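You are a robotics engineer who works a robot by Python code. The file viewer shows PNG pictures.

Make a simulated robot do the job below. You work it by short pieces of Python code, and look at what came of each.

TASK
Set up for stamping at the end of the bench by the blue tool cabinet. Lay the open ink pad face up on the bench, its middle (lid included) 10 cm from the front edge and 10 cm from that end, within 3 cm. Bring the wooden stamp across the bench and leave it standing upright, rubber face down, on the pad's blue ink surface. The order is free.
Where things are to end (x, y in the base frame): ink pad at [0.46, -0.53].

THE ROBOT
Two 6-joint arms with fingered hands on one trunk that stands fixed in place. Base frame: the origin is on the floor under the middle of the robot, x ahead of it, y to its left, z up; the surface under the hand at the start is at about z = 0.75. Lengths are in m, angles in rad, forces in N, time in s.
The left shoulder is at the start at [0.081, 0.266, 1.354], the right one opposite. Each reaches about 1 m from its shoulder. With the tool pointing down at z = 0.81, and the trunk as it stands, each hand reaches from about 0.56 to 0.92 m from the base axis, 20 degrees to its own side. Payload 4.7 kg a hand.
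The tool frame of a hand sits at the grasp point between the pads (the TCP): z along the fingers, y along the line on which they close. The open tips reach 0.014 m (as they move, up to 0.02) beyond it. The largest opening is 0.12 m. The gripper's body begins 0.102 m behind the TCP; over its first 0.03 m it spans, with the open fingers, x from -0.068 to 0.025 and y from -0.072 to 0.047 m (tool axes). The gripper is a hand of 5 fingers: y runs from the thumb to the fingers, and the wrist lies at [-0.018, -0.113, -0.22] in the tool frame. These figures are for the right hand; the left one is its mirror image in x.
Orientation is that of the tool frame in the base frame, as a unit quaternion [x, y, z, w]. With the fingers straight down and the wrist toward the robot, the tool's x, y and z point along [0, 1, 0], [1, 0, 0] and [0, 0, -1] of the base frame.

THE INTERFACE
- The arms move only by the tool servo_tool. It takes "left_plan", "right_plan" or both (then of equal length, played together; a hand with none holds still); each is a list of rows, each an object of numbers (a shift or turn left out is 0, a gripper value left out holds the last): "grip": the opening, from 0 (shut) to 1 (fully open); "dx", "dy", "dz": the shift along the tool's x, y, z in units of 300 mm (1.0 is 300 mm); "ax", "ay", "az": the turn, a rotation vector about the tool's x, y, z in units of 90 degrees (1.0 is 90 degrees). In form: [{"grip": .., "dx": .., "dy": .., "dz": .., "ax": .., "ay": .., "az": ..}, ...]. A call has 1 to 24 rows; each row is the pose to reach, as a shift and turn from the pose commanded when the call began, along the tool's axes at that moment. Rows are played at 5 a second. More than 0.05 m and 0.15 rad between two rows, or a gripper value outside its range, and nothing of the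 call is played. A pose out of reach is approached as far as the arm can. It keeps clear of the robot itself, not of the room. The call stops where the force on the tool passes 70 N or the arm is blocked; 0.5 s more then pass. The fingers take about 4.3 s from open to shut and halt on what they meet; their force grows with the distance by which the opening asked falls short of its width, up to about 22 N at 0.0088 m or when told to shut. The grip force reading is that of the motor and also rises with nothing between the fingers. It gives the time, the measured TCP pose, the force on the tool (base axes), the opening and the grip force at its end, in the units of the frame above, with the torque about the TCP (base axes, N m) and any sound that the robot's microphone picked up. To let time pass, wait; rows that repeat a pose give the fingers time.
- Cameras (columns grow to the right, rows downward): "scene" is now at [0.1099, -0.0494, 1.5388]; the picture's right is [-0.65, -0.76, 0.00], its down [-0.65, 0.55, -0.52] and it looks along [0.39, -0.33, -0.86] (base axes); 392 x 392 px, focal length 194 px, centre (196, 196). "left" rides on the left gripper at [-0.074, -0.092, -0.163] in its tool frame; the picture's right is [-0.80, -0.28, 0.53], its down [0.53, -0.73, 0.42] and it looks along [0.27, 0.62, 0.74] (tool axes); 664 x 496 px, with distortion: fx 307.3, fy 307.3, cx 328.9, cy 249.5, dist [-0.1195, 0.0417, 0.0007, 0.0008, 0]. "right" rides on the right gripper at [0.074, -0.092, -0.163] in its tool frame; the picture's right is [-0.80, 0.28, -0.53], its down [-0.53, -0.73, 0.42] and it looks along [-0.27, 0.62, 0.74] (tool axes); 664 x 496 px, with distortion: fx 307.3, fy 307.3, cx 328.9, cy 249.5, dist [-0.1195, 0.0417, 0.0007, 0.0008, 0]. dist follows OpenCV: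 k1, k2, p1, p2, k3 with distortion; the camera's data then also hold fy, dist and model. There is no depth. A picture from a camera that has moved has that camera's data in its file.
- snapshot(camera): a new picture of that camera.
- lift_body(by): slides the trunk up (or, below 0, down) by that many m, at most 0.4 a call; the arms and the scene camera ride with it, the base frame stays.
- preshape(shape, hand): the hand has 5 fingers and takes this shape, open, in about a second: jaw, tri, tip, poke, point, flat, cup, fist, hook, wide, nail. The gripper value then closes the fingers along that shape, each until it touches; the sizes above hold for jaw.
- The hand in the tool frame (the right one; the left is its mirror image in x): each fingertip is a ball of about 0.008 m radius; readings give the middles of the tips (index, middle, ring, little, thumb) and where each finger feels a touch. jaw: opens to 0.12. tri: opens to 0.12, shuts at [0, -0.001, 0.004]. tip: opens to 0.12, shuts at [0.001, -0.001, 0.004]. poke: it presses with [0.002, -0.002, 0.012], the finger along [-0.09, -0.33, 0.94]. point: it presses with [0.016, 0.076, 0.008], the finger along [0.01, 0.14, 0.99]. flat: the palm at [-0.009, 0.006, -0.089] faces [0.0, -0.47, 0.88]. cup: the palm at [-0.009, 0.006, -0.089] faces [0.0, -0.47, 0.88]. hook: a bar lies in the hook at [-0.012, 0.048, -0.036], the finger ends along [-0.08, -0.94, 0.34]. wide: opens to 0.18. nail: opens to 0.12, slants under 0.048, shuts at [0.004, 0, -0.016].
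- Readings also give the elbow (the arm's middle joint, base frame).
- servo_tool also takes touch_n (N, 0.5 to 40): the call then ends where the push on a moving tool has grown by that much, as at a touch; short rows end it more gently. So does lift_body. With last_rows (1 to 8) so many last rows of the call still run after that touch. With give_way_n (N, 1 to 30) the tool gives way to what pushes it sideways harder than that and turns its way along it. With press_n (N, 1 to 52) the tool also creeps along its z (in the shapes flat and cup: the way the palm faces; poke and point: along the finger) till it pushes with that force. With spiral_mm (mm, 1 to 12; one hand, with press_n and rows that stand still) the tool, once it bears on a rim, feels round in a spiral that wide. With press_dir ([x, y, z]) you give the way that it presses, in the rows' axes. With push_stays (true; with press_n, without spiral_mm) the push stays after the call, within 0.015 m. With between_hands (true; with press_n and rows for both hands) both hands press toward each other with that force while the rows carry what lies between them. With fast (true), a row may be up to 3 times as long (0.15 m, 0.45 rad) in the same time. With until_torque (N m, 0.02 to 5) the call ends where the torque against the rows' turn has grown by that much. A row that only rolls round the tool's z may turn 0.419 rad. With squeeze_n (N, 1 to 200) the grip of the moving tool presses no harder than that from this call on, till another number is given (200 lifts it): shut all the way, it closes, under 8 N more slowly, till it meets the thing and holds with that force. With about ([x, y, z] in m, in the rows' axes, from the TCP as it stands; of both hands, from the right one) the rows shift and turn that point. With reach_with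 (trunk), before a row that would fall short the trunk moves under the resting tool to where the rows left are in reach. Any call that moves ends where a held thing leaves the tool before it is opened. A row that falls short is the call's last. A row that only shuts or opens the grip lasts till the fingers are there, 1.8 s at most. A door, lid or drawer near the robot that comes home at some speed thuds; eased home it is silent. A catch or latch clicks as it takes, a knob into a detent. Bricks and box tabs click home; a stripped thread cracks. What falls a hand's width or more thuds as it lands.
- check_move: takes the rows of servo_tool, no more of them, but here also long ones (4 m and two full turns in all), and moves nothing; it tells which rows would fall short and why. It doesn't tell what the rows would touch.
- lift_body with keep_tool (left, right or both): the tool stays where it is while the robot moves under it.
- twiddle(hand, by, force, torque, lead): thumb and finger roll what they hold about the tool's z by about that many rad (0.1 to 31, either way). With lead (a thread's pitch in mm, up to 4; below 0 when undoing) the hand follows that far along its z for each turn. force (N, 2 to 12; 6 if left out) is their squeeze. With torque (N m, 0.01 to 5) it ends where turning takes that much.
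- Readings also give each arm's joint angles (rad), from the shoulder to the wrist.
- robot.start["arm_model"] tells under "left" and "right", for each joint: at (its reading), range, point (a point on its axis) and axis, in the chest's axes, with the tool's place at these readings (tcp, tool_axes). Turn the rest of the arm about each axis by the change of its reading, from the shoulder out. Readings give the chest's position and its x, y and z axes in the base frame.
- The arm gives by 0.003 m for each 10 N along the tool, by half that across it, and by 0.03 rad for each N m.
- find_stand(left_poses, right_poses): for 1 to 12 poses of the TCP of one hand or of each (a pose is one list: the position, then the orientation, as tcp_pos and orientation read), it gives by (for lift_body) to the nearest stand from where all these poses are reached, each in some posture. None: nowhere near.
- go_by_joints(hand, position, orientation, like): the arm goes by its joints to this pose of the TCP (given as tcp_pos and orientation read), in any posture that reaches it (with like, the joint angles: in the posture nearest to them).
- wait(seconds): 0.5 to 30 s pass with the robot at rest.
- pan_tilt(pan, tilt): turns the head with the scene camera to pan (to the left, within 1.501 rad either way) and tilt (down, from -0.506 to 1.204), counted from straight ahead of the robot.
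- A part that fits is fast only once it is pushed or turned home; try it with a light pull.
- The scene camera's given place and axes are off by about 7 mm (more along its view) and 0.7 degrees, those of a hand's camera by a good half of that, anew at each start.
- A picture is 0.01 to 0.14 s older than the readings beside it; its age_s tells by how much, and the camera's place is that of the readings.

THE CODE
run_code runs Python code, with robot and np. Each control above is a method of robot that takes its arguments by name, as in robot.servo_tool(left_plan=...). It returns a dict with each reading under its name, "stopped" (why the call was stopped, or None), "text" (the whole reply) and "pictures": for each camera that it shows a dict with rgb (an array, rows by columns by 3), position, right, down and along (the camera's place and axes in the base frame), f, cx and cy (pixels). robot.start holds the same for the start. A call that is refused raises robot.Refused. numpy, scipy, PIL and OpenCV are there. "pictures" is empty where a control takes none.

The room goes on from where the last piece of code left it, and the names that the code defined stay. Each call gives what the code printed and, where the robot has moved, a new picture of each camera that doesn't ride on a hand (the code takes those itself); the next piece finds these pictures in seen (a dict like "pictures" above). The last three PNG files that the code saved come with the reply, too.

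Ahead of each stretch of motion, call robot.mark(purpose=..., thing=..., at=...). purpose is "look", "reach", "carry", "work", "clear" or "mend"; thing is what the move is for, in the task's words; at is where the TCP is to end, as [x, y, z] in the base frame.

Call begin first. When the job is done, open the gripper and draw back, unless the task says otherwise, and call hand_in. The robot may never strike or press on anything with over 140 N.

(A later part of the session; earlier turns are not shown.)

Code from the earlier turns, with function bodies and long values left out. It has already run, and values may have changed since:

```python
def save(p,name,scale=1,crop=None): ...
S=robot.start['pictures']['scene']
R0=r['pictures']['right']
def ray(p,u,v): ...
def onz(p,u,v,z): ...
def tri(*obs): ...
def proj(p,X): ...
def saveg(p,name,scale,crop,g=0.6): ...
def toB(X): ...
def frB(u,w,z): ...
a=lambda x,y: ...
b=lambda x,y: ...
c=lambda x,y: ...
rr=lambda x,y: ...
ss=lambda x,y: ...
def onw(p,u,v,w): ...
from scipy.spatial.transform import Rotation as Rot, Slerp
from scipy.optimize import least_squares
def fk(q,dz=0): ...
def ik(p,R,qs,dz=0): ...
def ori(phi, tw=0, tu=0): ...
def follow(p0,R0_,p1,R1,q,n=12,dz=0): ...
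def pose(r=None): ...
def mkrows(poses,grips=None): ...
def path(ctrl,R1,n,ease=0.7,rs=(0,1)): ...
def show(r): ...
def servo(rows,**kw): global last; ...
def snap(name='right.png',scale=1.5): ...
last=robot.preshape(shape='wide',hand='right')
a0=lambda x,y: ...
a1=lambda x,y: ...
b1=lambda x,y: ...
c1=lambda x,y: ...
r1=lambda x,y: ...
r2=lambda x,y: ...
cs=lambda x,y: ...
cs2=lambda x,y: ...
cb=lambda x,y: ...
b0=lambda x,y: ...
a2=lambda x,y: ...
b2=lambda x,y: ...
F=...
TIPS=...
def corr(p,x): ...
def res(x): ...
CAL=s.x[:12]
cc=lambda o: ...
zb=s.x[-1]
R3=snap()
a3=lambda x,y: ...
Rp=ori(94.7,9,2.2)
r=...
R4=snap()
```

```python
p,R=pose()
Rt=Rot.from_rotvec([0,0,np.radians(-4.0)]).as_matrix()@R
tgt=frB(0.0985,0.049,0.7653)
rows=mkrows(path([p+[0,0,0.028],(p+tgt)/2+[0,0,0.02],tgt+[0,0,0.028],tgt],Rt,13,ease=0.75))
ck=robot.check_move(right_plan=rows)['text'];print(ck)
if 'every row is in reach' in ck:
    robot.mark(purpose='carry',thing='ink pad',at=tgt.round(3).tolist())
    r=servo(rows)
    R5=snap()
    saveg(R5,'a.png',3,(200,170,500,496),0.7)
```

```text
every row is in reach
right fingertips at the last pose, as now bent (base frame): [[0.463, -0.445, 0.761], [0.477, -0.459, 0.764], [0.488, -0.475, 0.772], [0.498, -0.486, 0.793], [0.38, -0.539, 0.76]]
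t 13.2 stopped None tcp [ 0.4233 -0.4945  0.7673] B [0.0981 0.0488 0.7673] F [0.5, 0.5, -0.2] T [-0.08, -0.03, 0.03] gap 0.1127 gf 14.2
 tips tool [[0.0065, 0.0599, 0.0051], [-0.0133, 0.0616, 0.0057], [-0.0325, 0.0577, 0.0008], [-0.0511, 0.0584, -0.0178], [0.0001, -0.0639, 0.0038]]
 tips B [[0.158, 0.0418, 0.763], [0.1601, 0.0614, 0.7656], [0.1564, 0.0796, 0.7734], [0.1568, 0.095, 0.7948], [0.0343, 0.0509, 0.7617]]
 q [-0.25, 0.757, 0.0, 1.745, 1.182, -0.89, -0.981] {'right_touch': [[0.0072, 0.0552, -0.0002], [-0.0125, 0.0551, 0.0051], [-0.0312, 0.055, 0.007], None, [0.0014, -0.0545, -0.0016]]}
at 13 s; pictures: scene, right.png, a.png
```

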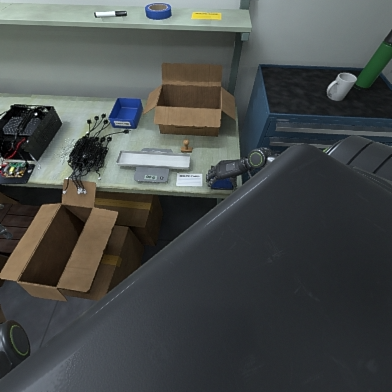

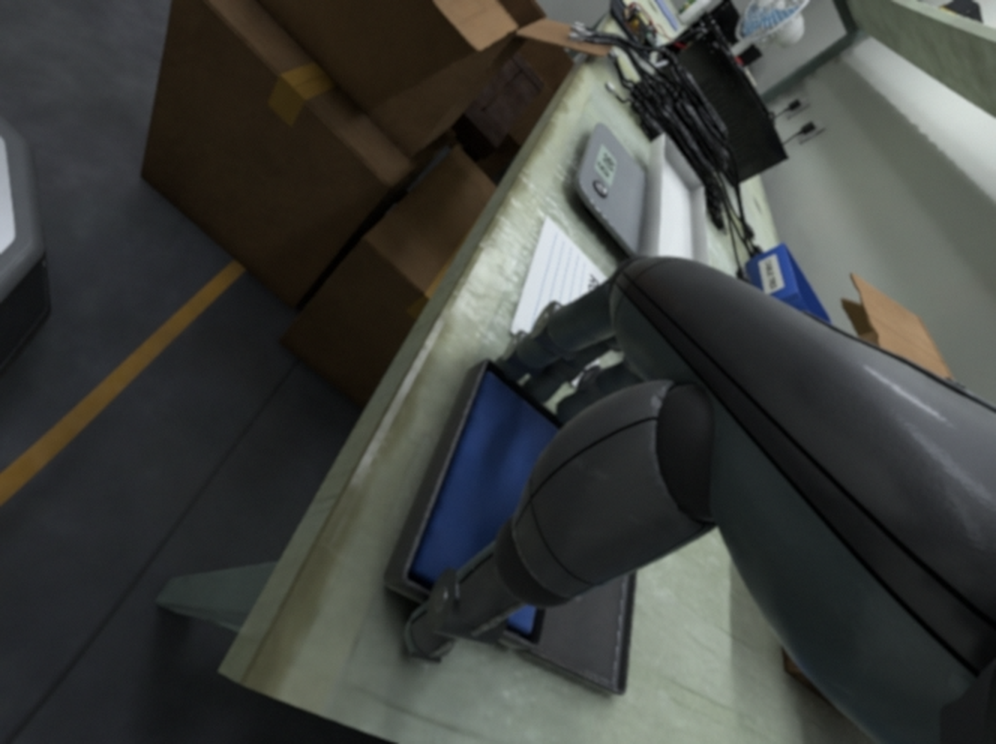

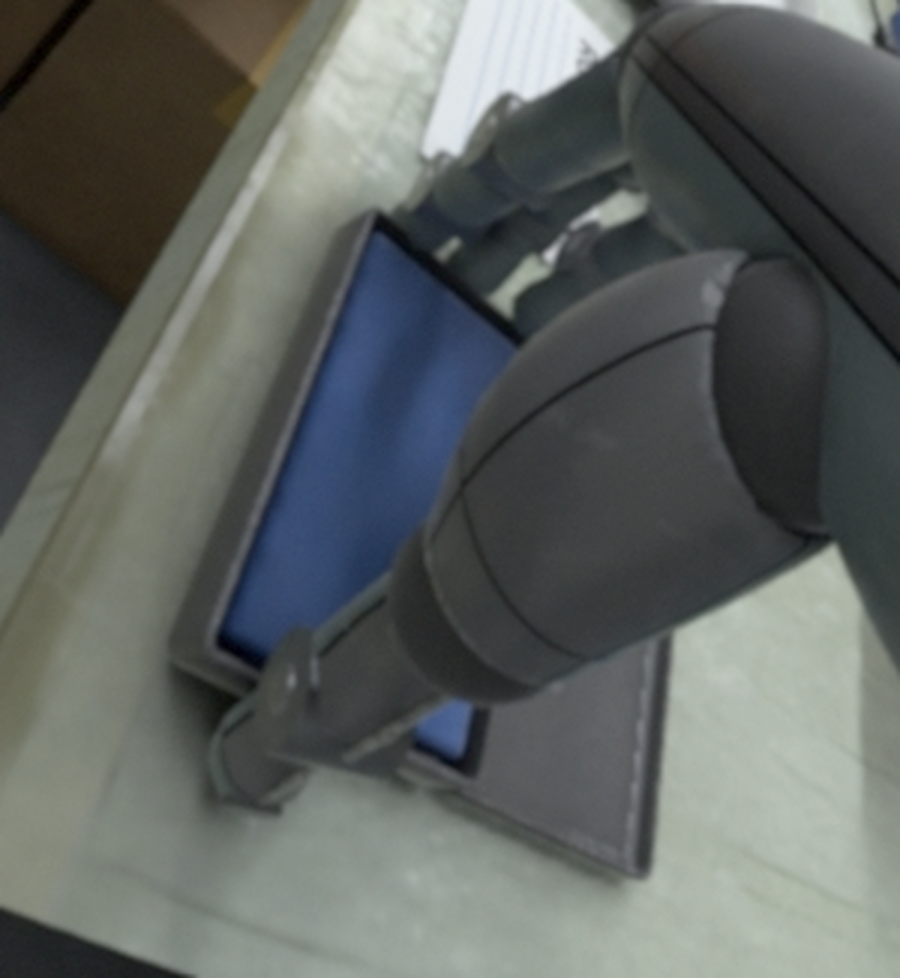

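```python
p,R=pose()
r=servo(mkrows([(p-[0,0,0.0013],R),(p-[0,0,0.0026],R)]),touch_n=3)
robot.mark(purpose='clear',thing='ink pad',at=frB(0.098,0.049,0.80).round(3).tolist())
r=servo([{'grip':0.71}])
R6=snap()
p,R=pose();qn=np.array(last['right_joint angles'])
KN=frB(0.2938,0.2681,0.8121)
for yaw in (0,-10,-20):
  for t in (50,58):
    Rs=Rot.from_rotvec([0,0,np.radians(-yaw)]).as_matrix()@ori(90,t,0)
    q,e=follow(p,R,KN,Rs,qn);q2,e2=follow(KN,Rs,frB(0.098,0.063,0.826),Rs,q)
    print(yaw,t,q.round(2),round(e,4),q2.round(2),round(e2,4),toB(fk(q)[2][3]),toB(fk(q2)[2][3]))
```

```text
t 14.3 stopped stopped in row 2 (right hand): the force on the tool changed by as much as was asked; the commanded pose now lies on the row's line, as far along as the tool got tcp [ 0.4237 -0.4942  0.7668] B [0.0986 0.0489 0.7668] F [-1.3, -0.1, 2.3] T [-0.06, -0.04, -0.01] gap 0.1127 gf 14.0
 tips tool [[0.0065, 0.0599, 0.0051], [-0.0133, 0.0616, 0.0057], [-0.0325, 0.0577, 0.0008], [-0.0511, 0.0584, -0.0178], [0.0001, -0.0639, 0.0038]]
 tips B [[0.1585, 0.0421, 0.7624], [0.1605, 0.0617, 0.7651], [0.1568, 0.0799, 0.7729], [0.1572, 0.0952, 0.7943], [0.0348, 0.0507, 0.7612]]
 q [-0.25, 0.756, 0.0, 1.744, 1.18, -0.89, -0.981] {'right_touch': [[0.0077, 0.055, -0.0011], [-0.0127, 0.0547, 0.0043], [-0.0312, 0.0554, 0.006], None, [0.0009, -0.0548, -0.0023]]}
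t 15.6 stopped None tcp [ 0.4238 -0.494   0.7649] B [0.0988 0.0488 0.7649] F [0.3, 0.3, 1.1] T [0.02, 0.0, 0.01] gap 0.1253 gf 0.0
 tips tool [[0.0065, 0.0665, 0.0039], [-0.013, 0.0723, 0.0023], [-0.0329, 0.0725, -0.0011], [-0.0502, 0.066, -0.0215], [-0.0004, -0.0729, 0.0]]
 tips B [[0.1652, 0.0415, 0.7619], [0.1713, 0.0604, 0.7668], [0.1718, 0.0795, 0.7734], [0.1649, 0.0934, 0.7961], [0.0259, 0.0508, 0.7628]]
 q [-0.248, 0.756, 0.0, 1.742, 1.185, -0.892, -0.983] {'left_mean force': [-0.34, 0.01, 0.14], 'right_mean force': [-0.11, -0.23, 0.52]}
0 50 [ 0.22  0.47  0.    1.36  0.48 -0.56 -1.12] 0.0 [-0.43  0.58  0.    2.03  0.31 -0.53 -0.82] 0.0 [-0.0362 -0.1343  0.9879] [-0.2632 -0.3055  1.0181]
0 58 [ 0.19  0.43  0.    1.36  0.35 -0.43 -1.12] 0.0 [-0.46  0.5   0.    2.    0.15 -0.4  -0.84] 0.0 [-0.0356 -0.1535  0.9768] [-0.2528 -0.335   1.0062]
-10 50 [ 0.22  0.53  0.    1.31  0.88 -0.57 -1.52] 0.0 [-0.45  0.67  0.    1.98  0.7  -0.44 -1.19] 0.0 [-0.0512 -0.12    0.9993] [-0.2845 -0.2833  1.041 ]
-10 58 [ 0.19  0.5   0.    1.31  0.87 -0.42 -1.63] 0.0 [-0.47  0.6   0.    1.95  0.66 -0.3  -1.31] 0.0 [-0.054  -0.1384  0.988 ] [-0.2778 -0.3108  1.0291]
-20 50 [ 0.24  0.58  0.    1.23  1.23 -0.64 -1.9 ] 0.0 [-0.44  0.74  0.    1.91  1.19 -0.43 -1.67] 0.0 [-0.058  -0.103   1.0125] [-0.2973 -0.2602  1.0606]
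-20 58 [ 0.2   0.55  0.    1.24  1.34 -0.51 -2.1 ] 0.0 [-0.47  0.69  0.    1.88  1.35 -0.31 -1.98] 0.0 [-0.0639 -0.1202  1.0015] [-0.294  -0.2851  1.0494]
at 16 s; pictures: scene, right.png
```

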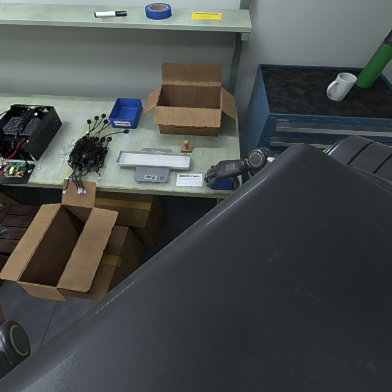

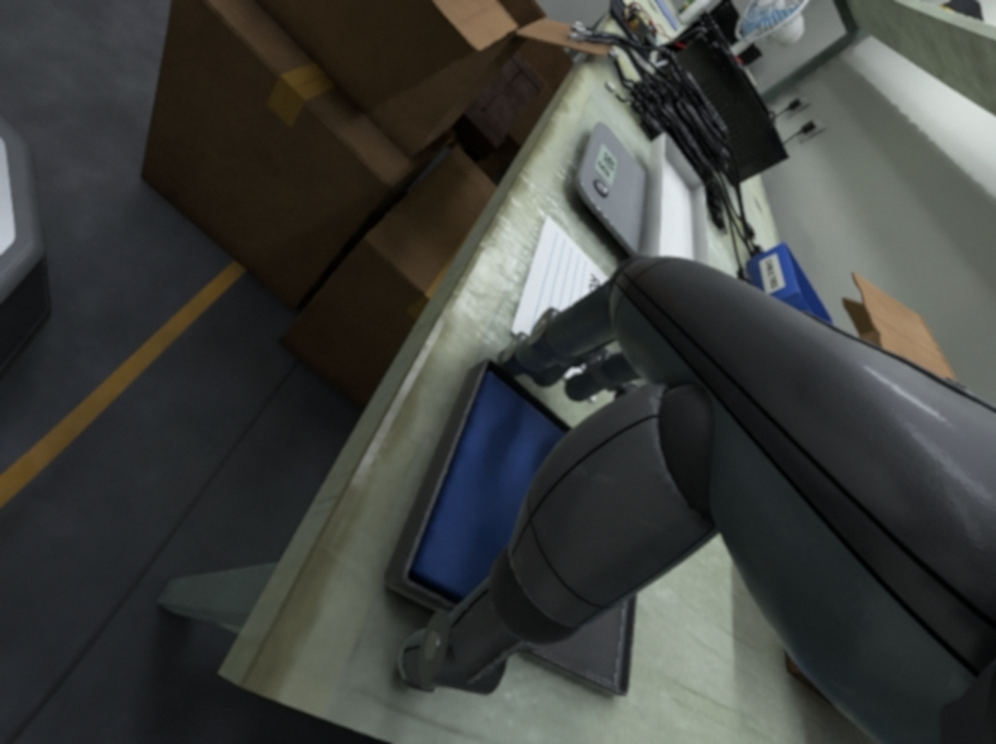

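```python
Rs=ori(90,56,0)
pre=KN-0.065*Rs[:,2]+0.003*Rs[:,0]
ps=path([frB(0.0988,0.049,0.87),frB(0.27,0.12,0.89),pre],Rs,14,ease=0.7,rs=(0.12,1))
print([toB(x[0]).round(3).tolist() for x in ps])
rows=mkrows(ps,[0.71]*3+[0.41]*11)
ck=robot.check_move(right_plan=rows)['text'];print(ck)
if 'every row is in reach' in ck:
    robot.mark(purpose='reach',thing='wooden stamp',at=KN.round(3).tolist())
    r=servo(rows)
    R7=snap()
    saveg(R7,'a.png',4,(180,200,430,450),0.8)
```

```text
[[0.099, 0.049, 0.775], [0.102, 0.05, 0.789], [0.109, 0.053, 0.806], [0.121, 0.059, 0.823], [0.139, 0.068, 0.839], [0.162, 0.08, 0.852], [0.187, 0.096, 0.861], [0.214, 0.114, 0.867], [0.238, 0.134, 0.868], [0.259, 0.154, 0.866], [0.275, 0.173, 0.861], [0.285, 0.19, 0.855], [0.291, 0.204, 0.85], [0.294, 0.213, 0.846]]
every row is in reach
right fingertips at the last pose, as now bent (base frame): [[0.725, -0.43, 0.838], [0.736, -0.433, 0.855], [0.742, -0.438, 0.874], [0.732, -0.437, 0.899], [0.625, -0.527, 0.846]]
t 18.9 stopped None tcp [ 0.6785 -0.4741  0.8455] B [0.295  0.2124 0.8455] F [0.9, -0.2, 0.5] T [0.02, -0.02, -0.03] gap 0.0745 gf 0.0
 tips tool [[0.0069, 0.0449, 0.0048], [-0.0128, 0.0456, 0.0047], [-0.0329, 0.0458, 0.0004], [-0.0501, 0.0483, -0.0149], [-0.0005, -0.0468, 0.0043]]
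 tips B [[0.3399, 0.2125, 0.837], [0.3406, 0.2235, 0.8534], [0.3409, 0.2311, 0.8725], [0.3434, 0.2281, 0.8953], [0.2482, 0.2162, 0.8436]]
 q [0.098, 0.41, 0.0, 1.646, 0.227, -0.635, -0.983] {}
at 19 s; pictures: scene, right.png, a.png
```

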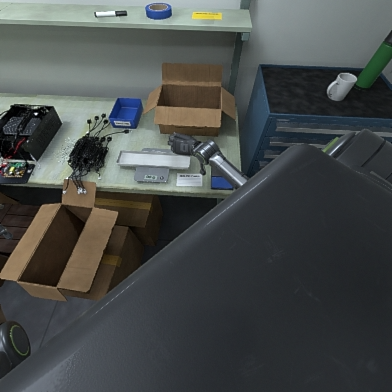

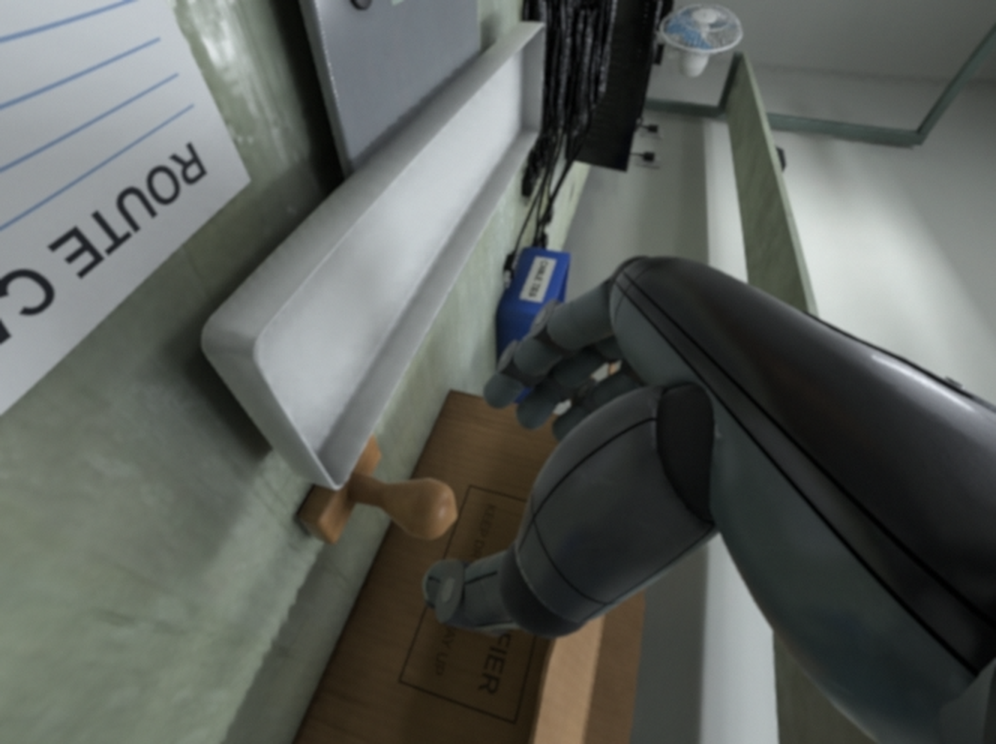

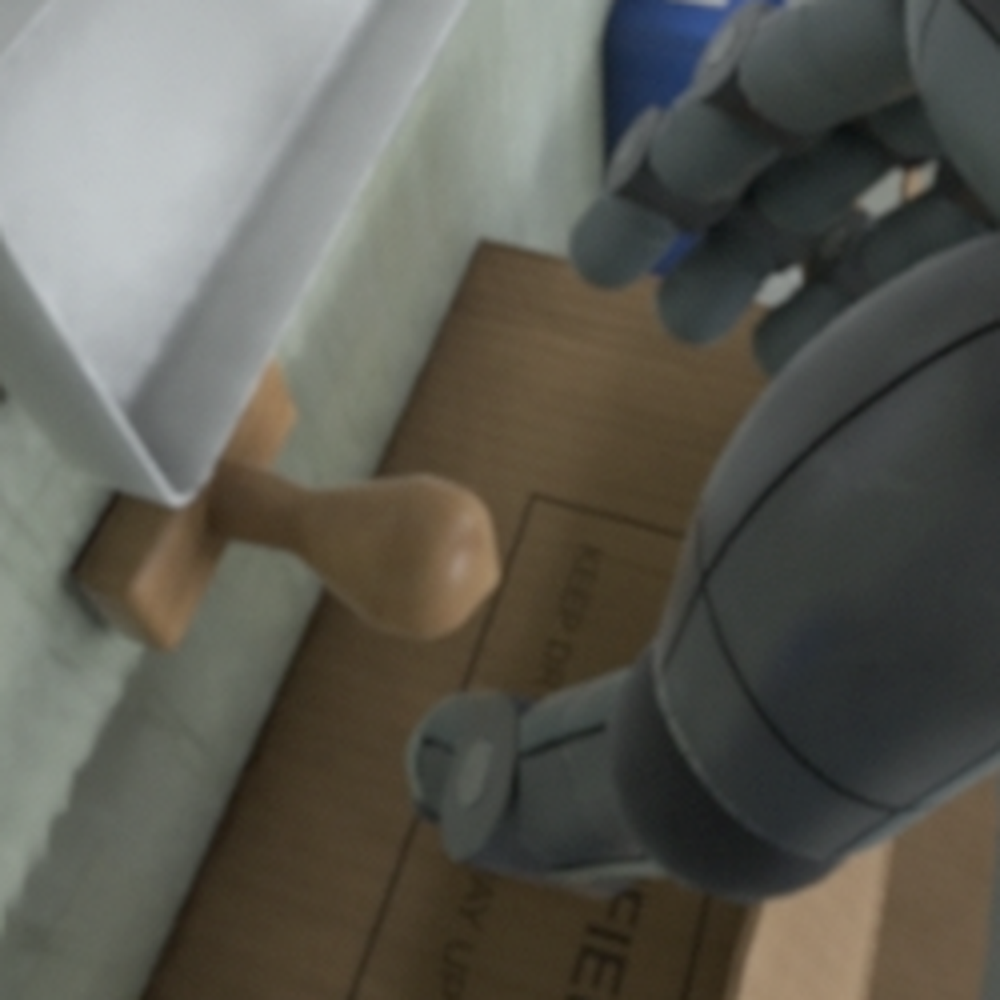

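```python
a7=lambda x,y:(R7,180+x/4,200+y/4)
r7=lambda x,y:(R7,x/1.5,y/1.5)
r3=lambda x,y:(R3,x/1.5,y/1.5)
r6=lambda x,y:(R6,x/1.5,y/1.5)
F['knob'].append(a7(415,557))
F['cardBL']+= [r7(251,181),r3(442,126)]
F['cardFL']+= [r3(355,34),r6(548,216)]
F['cardBR']+= [r3(348,218)]
F['cardFR']+= [r3(217,99)]
F['flapFL']+= [r3(776,159),r6(852,272)]
F['boxbotL']=[rr(462,190),cb(243,665),a7(482,240),b2(682,495)]
F['corner']=[rr(238,635),r6(243,682)]
p7,Q7=pose()
TIPS+=[(p7+Q7@np.array(t),o) for t,o in zip([[0.007,0.0453,0.0048],[-0.013,0.0455,0.0047]],[a7(615,243),a7(700,300)])]
names=list(F)
X0=np.concatenate([tri(*F[n])[0] for n in names])
s=least_squares(res,np.r_[CAL,X0,0.75],loss='soft_l1');CAL=s.x[:12];zb=s.x[-1]
print(CAL,zb,np.sqrt(np.mean(s.fun**2)))
PTS={n:s.x[12+3*i:15+3*i] for i,n in enumerate(names)}
for n in names:print(n,toB(PTS[n]),tri(*[cc(o) for o in F[n]])[1])
KN=PTS['knob'];kw=toB(KN)[1]
for n,q in [('apex',(500,573)),('neck top',(303,522)),('neck bot',(222,500))]: print(n,onw(*cc(a7(*q)),kw))
d1=ray(*cc(a7(430,475)))[1];d2=ray(*cc(a7(402,637)))[1];print('diam',np.arccos(d1@d2)*np.linalg.norm(KN-R7['position']))
print('flap edge',[onw(*cc(r7(*q)),0.295) for q in [(555,645),(535,740)]])
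print('base top',[toB(onz(*cc(b0(*q)),zb+0.018)).round(4).tolist() for q in [(208,297),(270,520),(385,515)]])
```

```text
[ 0.0006 -0.0052  0.0008 -0.0096 -0.0034 -0.0094  0.0017  0.0002  0.002
 -0.0029  0.0091  0.0064] 0.7507641116219721 0.6801360096778711
blueFL [0.1021 0.1566 0.7636] [0.0007, 0.0006, 0.0012]
blueBL [0.1025 0.2187 0.7638] [0.0005, 0.0002, 0.0008]
blueFR [0.0016 0.1563 0.7666] [0.0002, 0.0003, 0.0005]
cardFL [0.3198 0.0315 0.7508] [0.0017, 0.0008, 0.0008, 0.0007, 0.0004, 0.0003]
cardBL [0.3245 0.1074 0.7507] [0.0003, 0.0004, 0.0006, 0.0009, 0.0002, 0.0003]
cardBR [0.1984 0.1151 0.7508] [0.0007, 0.0002, 0.0001, 0.0004, 0.0002]
cardFR [0.1937 0.0394 0.7508] [0.0008, 0.0006, 0.0006, 0.0007, 0.0002]
flapFL [0.4566 0.3001 0.8923] [0.0021, 0.0005, 0.0007, 0.0015, 0.0011, 0.0019]
flapBL [0.4547 0.3879 0.9263] [0.0028, 0.0013, 0.0011, 0.0005]
knob [0.2924 0.2689 0.8106] [0.0007, 0.0007, 0.0005, 0.0017]
trayFL [0.6274 0.118  0.7872] [0.0017, 0.0013, 0.0007]
boxbotL [0.4598 0.3928 0.7496] [0.0012, 0.0009, 0.0017, 0.0009]
corner [-0.0002 -0.      0.7498] [0.0004, 0.0004]
apex [0.2937 0.2689 0.827 ]
neck top [0.292  0.2689 0.7842]
neck bot [0.2913 0.2689 0.7656]
diam 0.03230550184406263
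flap edge [array([0.2513, 0.295 , 0.8924]), array([0.2091, 0.295 , 0.8927])]
base top [[0.3184, 0.2534, 0.7688], [0.2605, 0.2487, 0.7688], [0.2605, 0.2782, 0.7688]]
at 19 s; pictures: none, as the robot has not moved
```

```python
g=frB(0.2928,0.2685,0.8092)-Rs@np.array([-0.003,-0.0005,0.003])
print(toB(g))
r=servo(mkrows(path([g],Rs,6,ease=0.7),[0.41,0.38,0.35,0.32,0.30,0.30]))
R8=snap('b.png')
print('knob px expected',proj(corr(R8,CAL),KN)*1.5)
```

```text
[0.2933 0.2643 0.8084]
t 20.5 stopped None tcp [ 0.7118 -0.5156  0.8092] B [0.2899 0.2653 0.8092] F [0.0, 0.4, 0.0] T [-0.04, 0.0, 0.01] gap 0.0535 gf 0.1
 tips tool [[0.0067, 0.0349, 0.0045], [-0.0127, 0.0345, 0.0052], [-0.0332, 0.0373, 0.0001], [-0.0504, 0.0379, -0.0155], [-0.0004, -0.0371, 0.0035]]
 tips B [[0.3248, 0.2653, 0.8011], [0.3244, 0.2767, 0.8168], [0.3272, 0.2839, 0.8367], [0.3278, 0.2806, 0.8597], [0.2528, 0.2684, 0.8076]]
 q [0.178, 0.445, 0.0, 1.389, 0.367, -0.468, -1.103] {}
knob px expected [[495.0277 475.8669]]
at 20 s; pictures: scene, b.png
```

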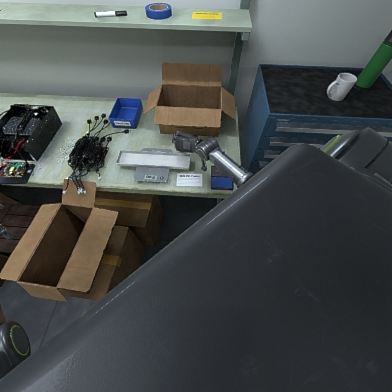

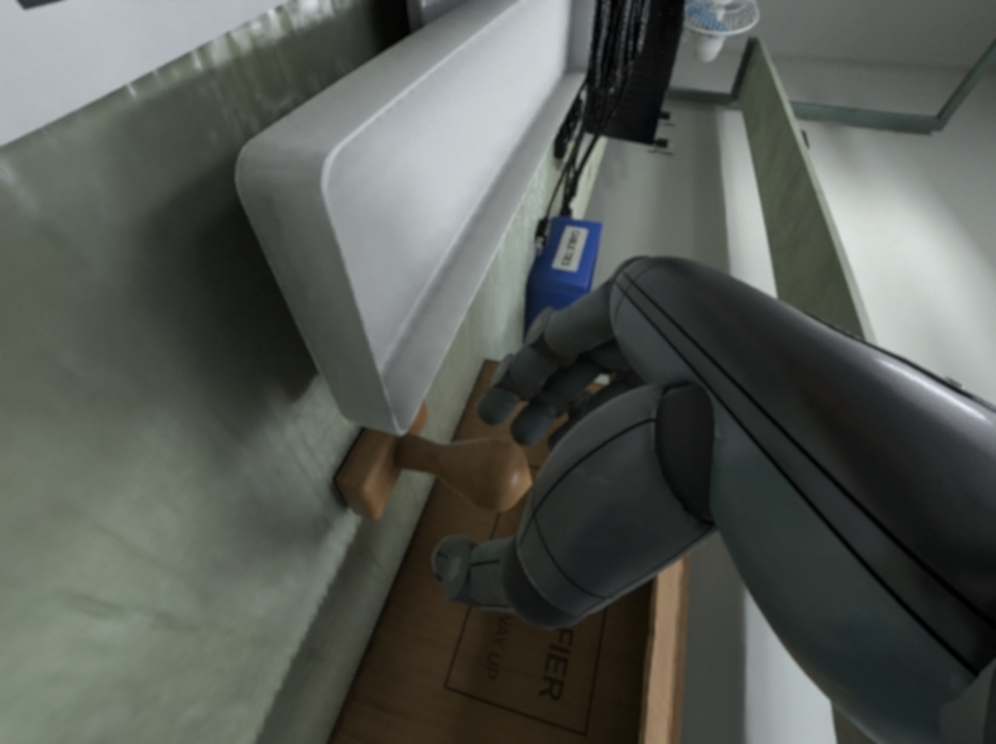

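```python
ps0,Rs0=pose(robot.start)
camA=lambda p:np.stack([p['right'],p['down'],p['along']],1)
cT=Rs0.T@(R0['position']-ps0); cR=Rs0.T@camA(R0)
def pose_from(pic):
    R=Rot.from_matrix(camA(pic)@cR.T).as_matrix();return pic['position']-R@cT,R
pp,RR=pose_from(R8);print('settled',toB(pp))
d=RR.T@(g-pp);print(d)
r=servo([{'grip':0.24,'dy':float(d[1]/0.3)},{'grip':0.10,'dy':float(d[1]/0.3)}],squeeze_n=9)
R9=snap()
saveg(R9,'a.png',4,(180,200,430,450),0.8)
```

```text
settled [0.2878 0.2644 0.8098]
[0.0012 0.0055 0.0007]
t 22.0 stopped None tcp [ 0.7152 -0.5119  0.8093] B [0.2949 0.265  0.8093] F [0.5, 0.6, 0.4] T [0.02, -0.05, 0.0] gap 0.0243 gf 8.8
 tips tool [[0.0087, 0.0191, 0.0049], [-0.0128, 0.0201, 0.004], [-0.0328, 0.0144, 0.0015], [-0.0509, 0.0165, -0.0149], [-0.0002, -0.0224, 0.0022]]
 tips B [[0.314, 0.2643, 0.7993], [0.315, 0.2755, 0.8177], [0.3093, 0.2846, 0.8357], [0.3115, 0.2811, 0.8598], [0.2725, 0.267, 0.8083]]
 q [0.188, 0.436, 0.0, 1.382, 0.356, -0.469, -1.101] {'right_touch': [[0.0052, 0.0138, 0.0036], [-0.0105, 0.0139, 0.0031], None, None, [-0.0022, -0.0152, 0.0021]]}
at 22 s; pictures: scene, right.png, a.png
```

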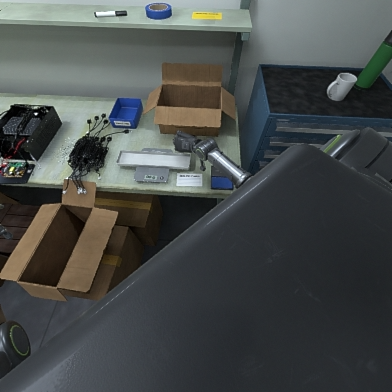

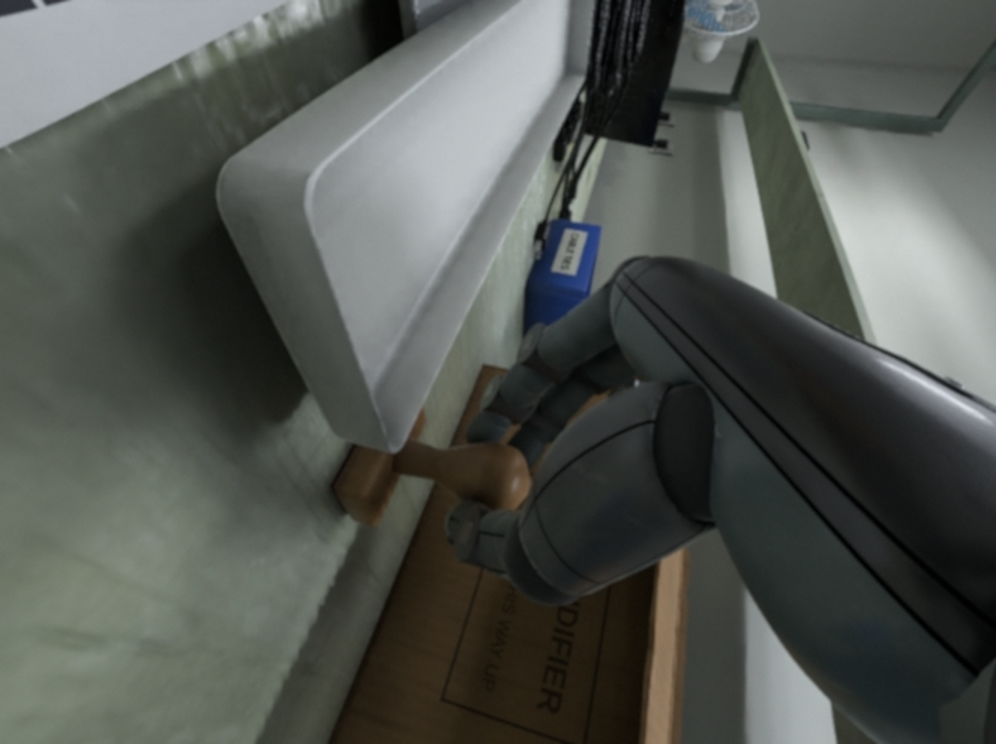

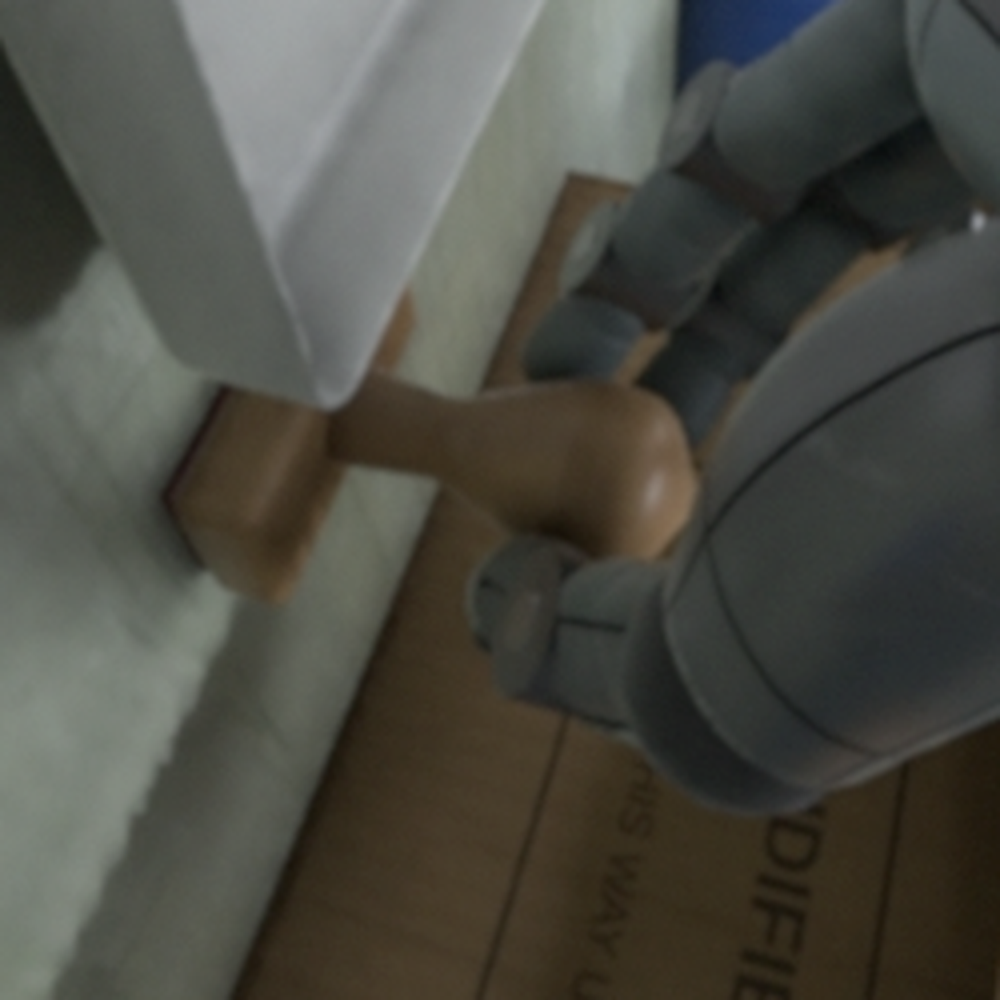

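```python
S9=seen['scene'];save(S9,'c.png',10,(165,125,265,205))
def blue_px(pic,box):
    im=np.asarray(pic['rgb']).astype(int);m=(im[...,2]-im[...,0]>45)&(im[...,2]-im[...,1]>30)
    mm=np.zeros_like(m);mm[box[1]:box[3],box[0]:box[2]]=m[box[1]:box[3],box[0]:box[2]]
    v,u=np.nonzero(mm);return u+0.5,v+0.5
for pic,box in [(S,(218,155,244,172)),(S9,(205,170,238,192))]:
    u,v=blue_px(pic,box);print(len(u),toB(onz(corr(pic,CAL),u.mean(),v.mean(),0.765)))
print([toB(onz(*cc(r6(*q[:2])),q[2])).round(4).tolist() for q in [(491,360,0.766),(405,578,0.766),(625,694,0.754)]])
```

```text
182 [0.0538 0.1859 0.765 ]
191 [0.1008 0.0589 0.765 ]
[[0.1511, 0.0267, 0.766], [0.045, 0.0282, 0.766], [0.0491, 0.1758, 0.754]]
at 22 s; pictures: c.png
```

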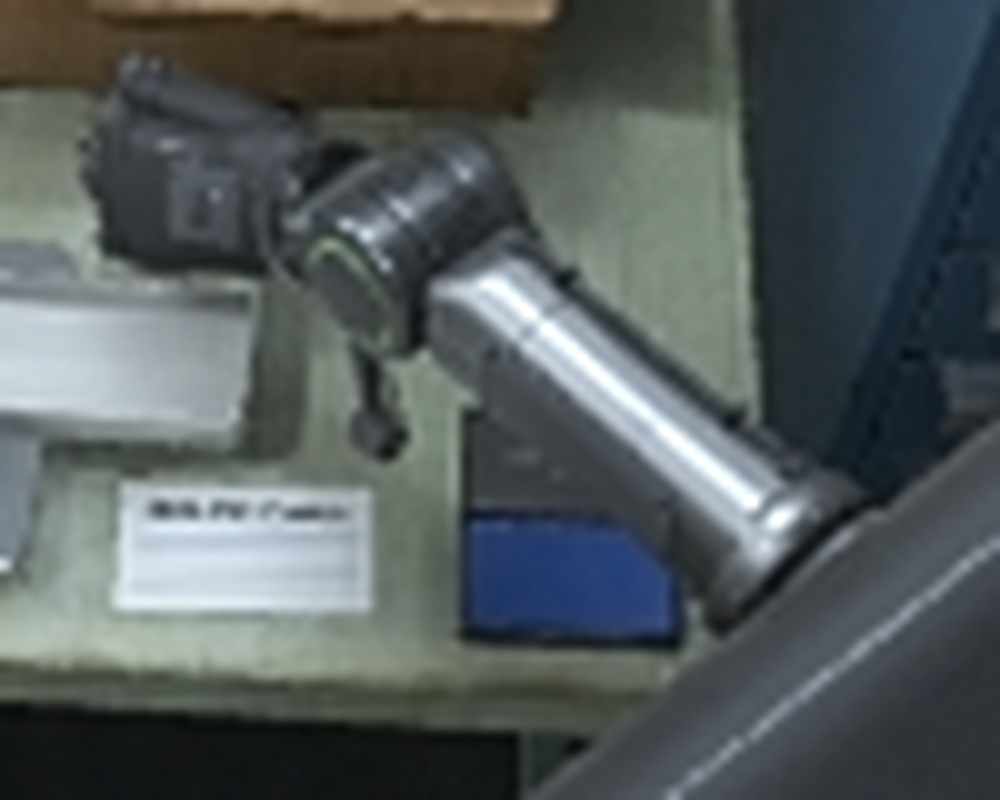

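```python
p,R=pose()
Rt=Rot.from_rotvec([0,0,np.radians(4.0)]).as_matrix()@R
tgt=frB(0.1005,0.058,0.832)
ps=path([frB(0.288,0.243,0.833),frB(0.15,0.262,0.862),frB(0.10,0.14,0.868),frB(0.1005,0.058,0.865),tgt],Rt,17,ease=0.8,rs=(0.3,0.9))
for x,_ in ps:
    u,w,z=toB(x)
    print(np.round([u,w,z],3),'flap',round((0.29-w)*0.559+(0.892-z)*0.829-0.068,3),'tray',round(max(0.262-(u+0.03),(w-0.012)-0.21,z-0.059-0.79),3))
rows=mkrows(ps)
ck=robot.check_move(right_plan=rows)['text'];print(ck)
```

```text
[0.294 0.263 0.812] flap 0.014 tray 0.041
[0.29  0.26  0.816] flap 0.012 tray 0.038
[0.28  0.256 0.822] flap 0.009 tray 0.034
[0.264 0.252 0.828] flap 0.006 tray 0.03
[0.242 0.245 0.836] flap 0.004 tray 0.023
[0.216 0.233 0.843] flap 0.004 tray 0.016
[0.189 0.217 0.85 ] flap 0.008 tray 0.043
[0.163 0.195 0.855] flap 0.015 tray 0.069
[0.141 0.169 0.859] flap 0.027 tray 0.091
[0.124 0.142 0.86 ] flap 0.041 tray 0.108
[0.113 0.116 0.859] flap 0.057 tray 0.119
[0.106 0.093 0.856] flap 0.072 tray 0.126
[0.102 0.077 0.851] flap 0.085 tray 0.13
[0.101 0.066 0.846] flap 0.096 tray 0.131
[0.101 0.06  0.84 ] flap 0.103 tray 0.131
[0.101 0.058 0.835] flap 0.109 tray 0.131
[0.1   0.058 0.832] flap 0.111 tray 0.132
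every row is in reach
right fingertips at the last pose, as now bent (base frame): [[0.445, -0.483, 0.822], [0.454, -0.489, 0.84], [0.457, -0.5, 0.859], [0.456, -0.495, 0.882], [0.42, -0.515, 0.83]]
at 22 s; pictures: scene
```

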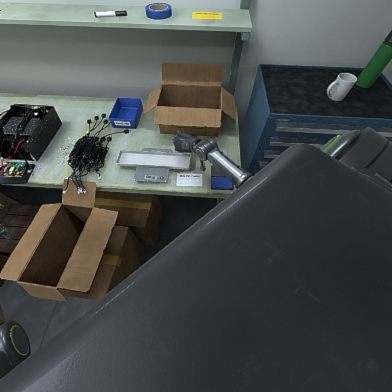

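```python
ps=path([frB(0.288,0.240,0.829),frB(0.15,0.256,0.815),frB(0.10,0.14,0.858),frB(0.1005,0.058,0.865),tgt],Rt,17,ease=0.8,rs=(0.3,0.9))
cl=[]
for x,_ in ps:
    u,w,z=toB(x);cl.append(((0.29-w)*0.559+(0.892-z)*0.829-0.068,max(0.262-(u+0.03),(w-0.012)-0.21,z-0.059-0.79)))
    print(np.round([u,w,z],3),np.round(cl[-1],3))
rows=mkrows(ps)
ck=robot.check_move(right_plan=rows)['text']
if 'every row is in reach' in ck and np.min(cl)>0.012:
    robot.mark(purpose='carry',thing='wooden stamp',at=frB(0.1005,0.058,0.823).round(3).tolist())
    r=servo(rows)
    R10=snap()
    saveg(R10,'a.png',4,(180,200,430,450),0.8)
```

```text
[0.294 0.263 0.811] [0.014 0.041]
[0.29  0.259 0.814] [0.014 0.037]
[0.28  0.255 0.817] [0.014 0.033]
[0.264 0.25  0.82 ] [0.015 0.028]
[0.242 0.242 0.823] [0.016 0.02 ]
[0.216 0.23  0.826] [0.02  0.016]
[0.189 0.214 0.831] [0.025 0.043]
[0.163 0.193 0.836] [0.033 0.069]
[0.141 0.167 0.842] [0.042 0.091]
[0.124 0.141 0.846] [0.053 0.108]
[0.113 0.115 0.85 ] [0.065 0.119]
[0.106 0.093 0.85 ] [0.077 0.126]
[0.102 0.076 0.849] [0.087 0.13 ]
[0.101 0.066 0.845] [0.097 0.131]
[0.101 0.06  0.84 ] [0.104 0.131]
[0.101 0.058 0.835] [0.109 0.131]
[0.1   0.058 0.832] [0.111 0.132]
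t 25.8 stopped None tcp [ 0.4331 -0.4973  0.8335] B [0.1031 0.0577 0.8335] F [0.2, -0.5, -1.0] T [0.01, 0.01, 0.03] gap 0.0245 gf 9.0
 tips tool [[0.008, 0.0202, 0.0051], [-0.0133, 0.0195, 0.005], [-0.0328, 0.0144, 0.0015], [-0.0509, 0.0156, -0.0152], [-0.0003, -0.0201, 0.0037]]
 tips B [[0.1232, 0.0562, 0.8239], [0.1234, 0.068, 0.8417], [0.1189, 0.0763, 0.8598], [0.1199, 0.0724, 0.8841], [0.0833, 0.0622, 0.8318]]
 q [-0.469, 0.548, 0.0, 2.03, 0.304, -0.419, -0.953] {'right_touch': [[0.0056, 0.014, 0.0028], [-0.0099, 0.0141, 0.003], None, None, [-0.0007, -0.0151, 0.0015]]}
at 26 s; pictures: scene, right.png, a.png
```

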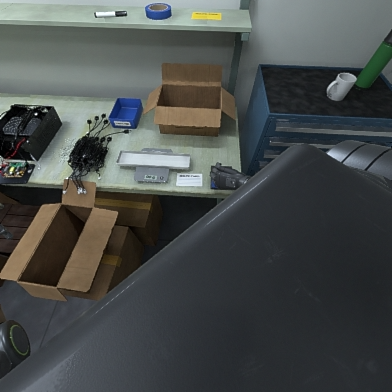

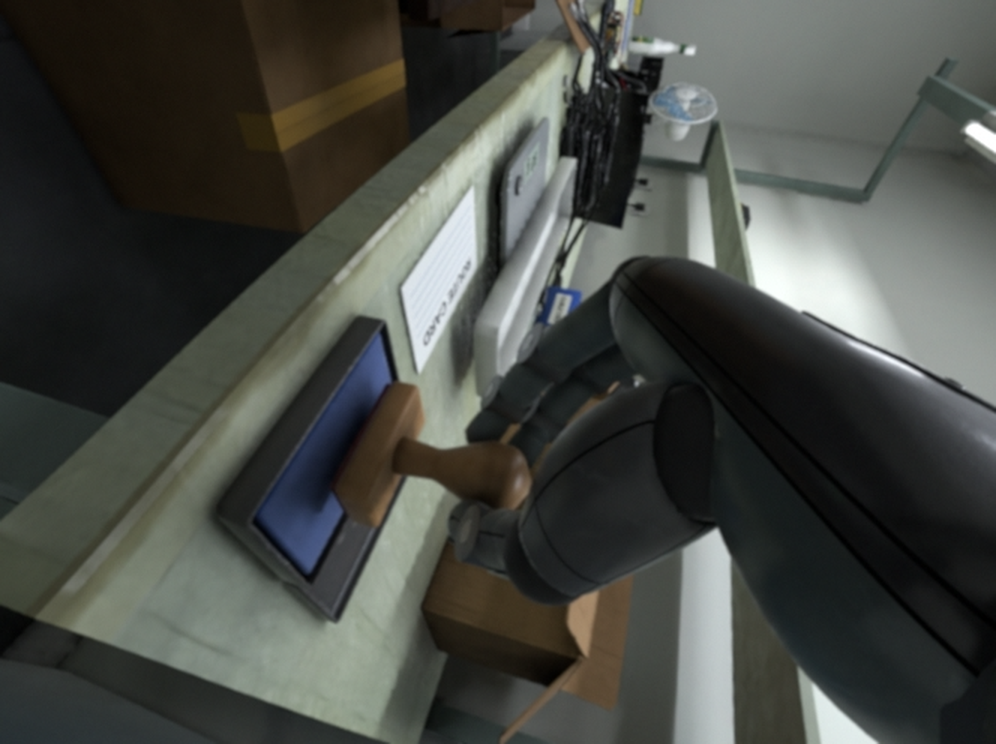

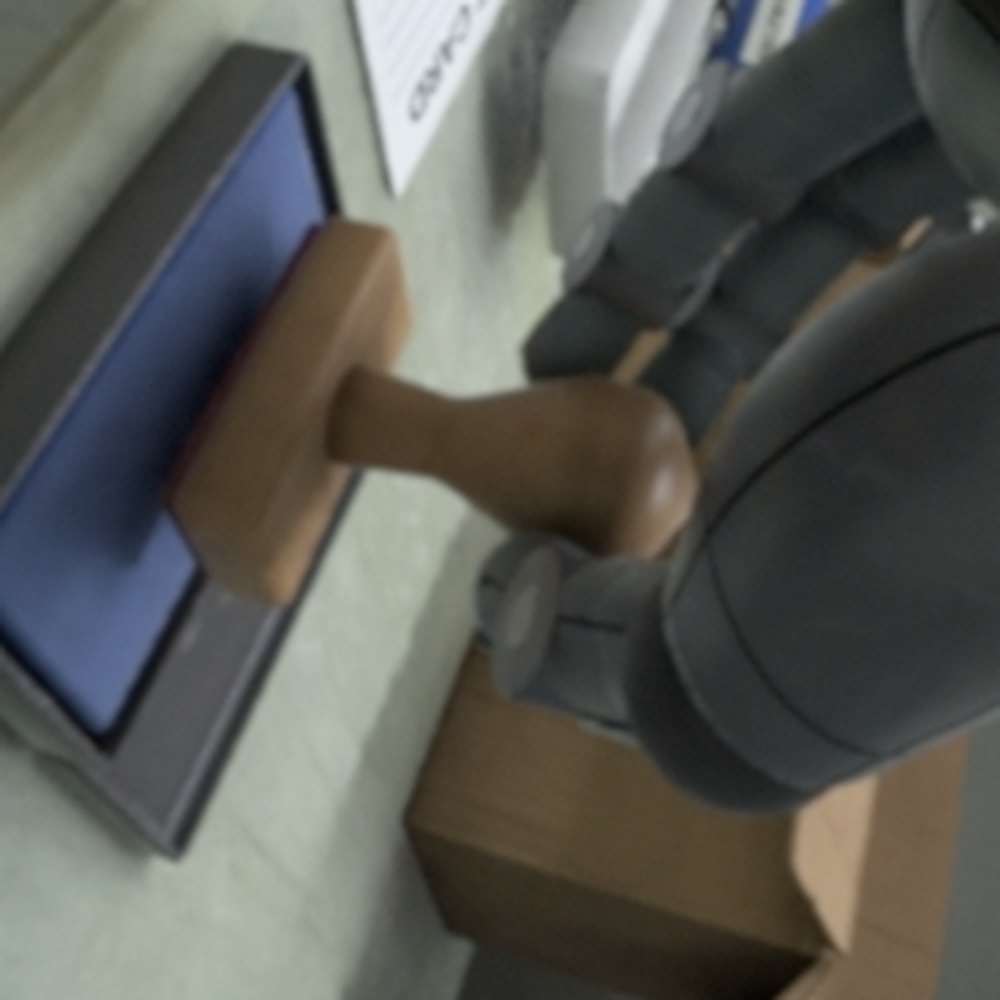

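```python
p,R=pose();print('settled',toB(pose_from(R10)[0]))
r=servo(mkrows([(p-[0,0,d/1000],R) for d in (3,5.5,7,8,9,10,11,12,13,14)]),touch_n=1.8)
R11=snap()
saveg(R11,'a.png',4,(130,190,380,440),0.8)
print('settled',toB(pose_from(R11)[0]))
```

```text
settled [0.1021 0.057  0.8336]
t 27.8 stopped stopped in row 8 (right hand): the force on the tool changed by as much as was asked; the commanded pose now lies on the row's line, as far along as the tool got tcp [ 0.4333 -0.4959  0.8238] B [0.1043 0.0568 0.8238] F [-0.4, 0.2, -0.1] T [0.0, -0.03, 0.02] gap 0.0248 gf 9.0
 tips tool [[0.007, 0.0188, 0.0052], [-0.0117, 0.0186, 0.0039], [-0.0328, 0.0144, 0.0015], [-0.0509, 0.0156, -0.0152], [0.0005, -0.0213, 0.0027]]
 tips B [[0.123, 0.056, 0.815], [0.1235, 0.0654, 0.8312], [0.12, 0.0754, 0.8501], [0.1211, 0.0715, 0.8744], [0.0831, 0.0601, 0.822]]
 q [-0.464, 0.534, 0.0, 2.002, 0.323, -0.4, -0.986] {'right_touch': [[0.005, 0.0145, 0.0039], [-0.0106, 0.0133, 0.0029], None, None, [-0.0018, -0.0151, 0.002]]}
settled [0.1016 0.0569 0.8222]
at 28 s; pictures: scene, right.png, a.png
```

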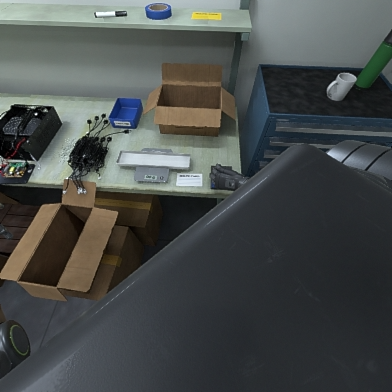

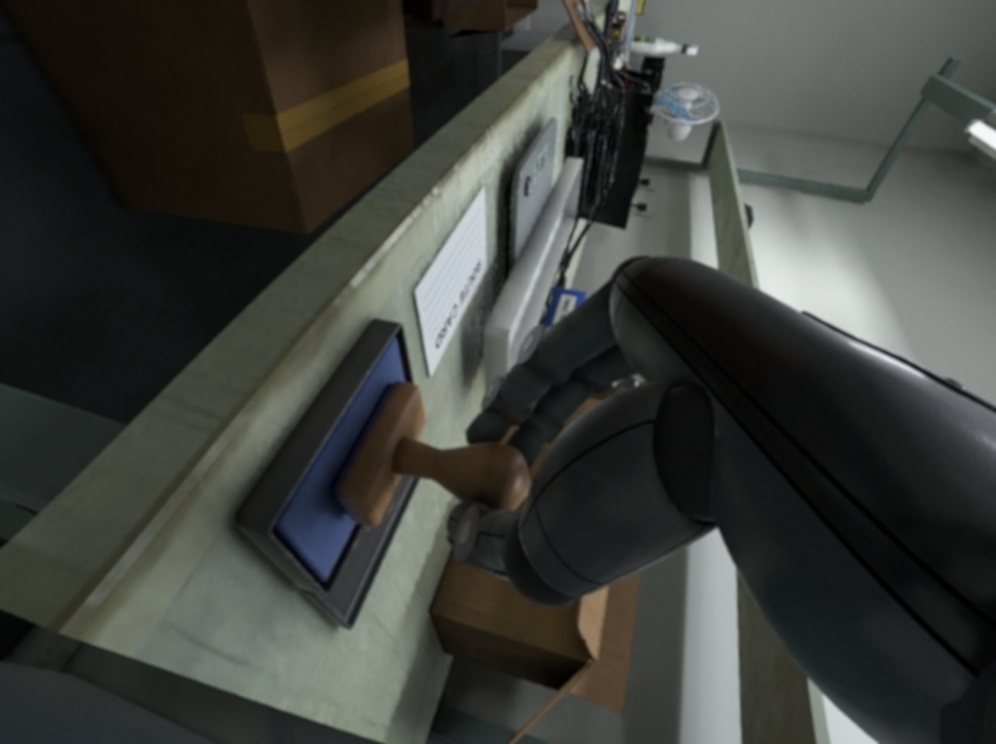

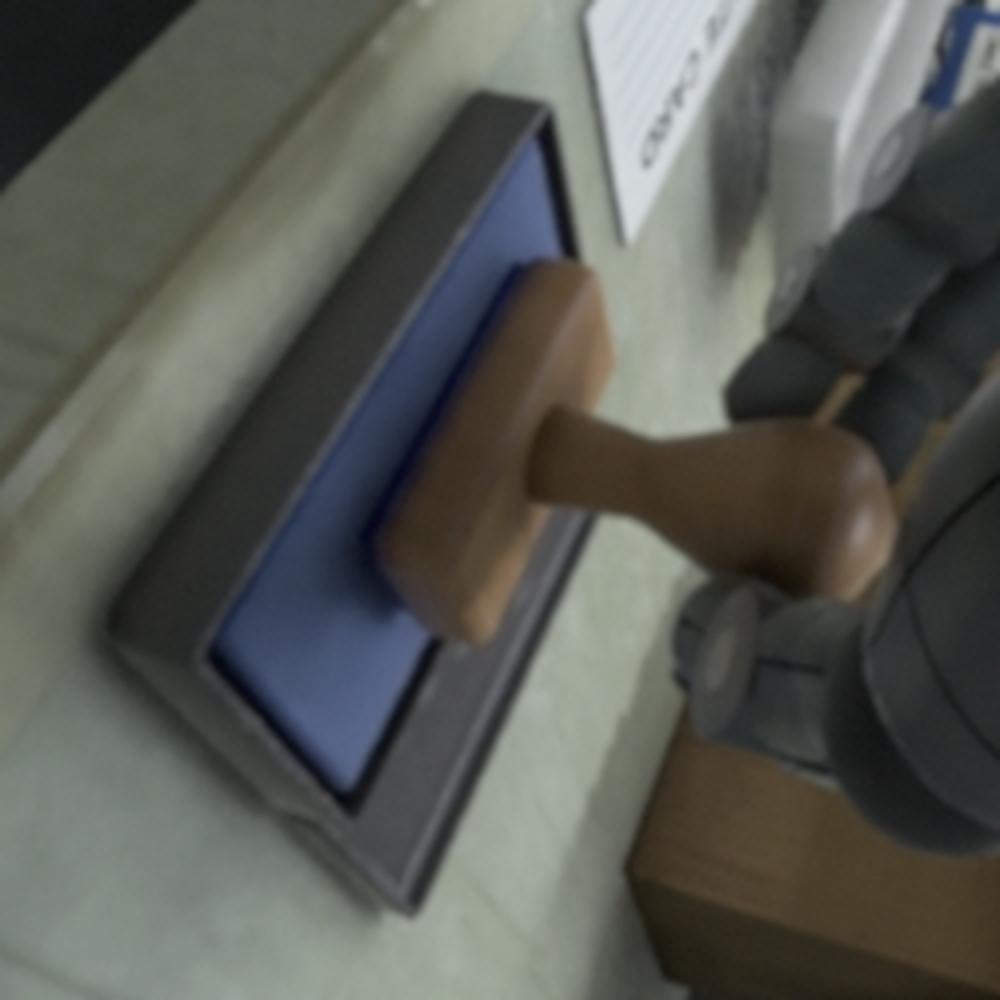

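```python
p,R=pose()
end=frB(0.105,0.0,0.95)
Re=ori(90,35,0)
mk=lambda:mkrows(path([pose()[0]-0.055*R[:,2]+[0,0,0.02],end],Re,9,ease=0.7,rs=(0.25,1)),[0.45]+[0.6]*8)
ck=robot.check_move(right_plan=mk())['text'];print(ck)
if 'every row is in reach' in ck:
    robot.mark(purpose='clear',thing='wooden stamp',at=end.round(3).tolist())
    r=servo([{'grip':0.34}]+mk())
    R12=snap()
    S12=robot.snapshot(camera='scene')['pictures']['scene'];save(S12,'c.png',10,(165,125,265,205))
```

```text
every row is in reach
right fingertips at the last pose, as now bent (base frame): [[0.405, -0.441, 0.941], [0.415, -0.452, 0.952], [0.423, -0.466, 0.967], [0.428, -0.469, 0.99], [0.379, -0.473, 0.946]]
t 31.8 stopped None tcp [ 0.3933 -0.4557  0.9494] B [0.1037 0.0001 0.9494] F [0.7, 0.1, 0.3] T [0.02, 0.01, -0.02] gap 0.1071 gf 0.0
 tips tool [[0.0077, 0.062, 0.0048], [-0.0129, 0.0633, 0.0058], [-0.0337, 0.0634, 0.0006], [-0.0508, 0.0604, -0.0193], [-0.0003, -0.0638, 0.003]]
 tips B [[0.1656, -0.0037, 0.9409], [0.167, 0.0138, 0.9518], [0.1672, 0.0279, 0.9679], [0.1643, 0.0306, 0.994], [0.0399, 0.0023, 0.9473]]
 q [-0.443, 0.935, 0.0, 2.445, 0.461, -0.935, -0.328] {}
at 32 s; pictures: scene, right.png, c.png
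```

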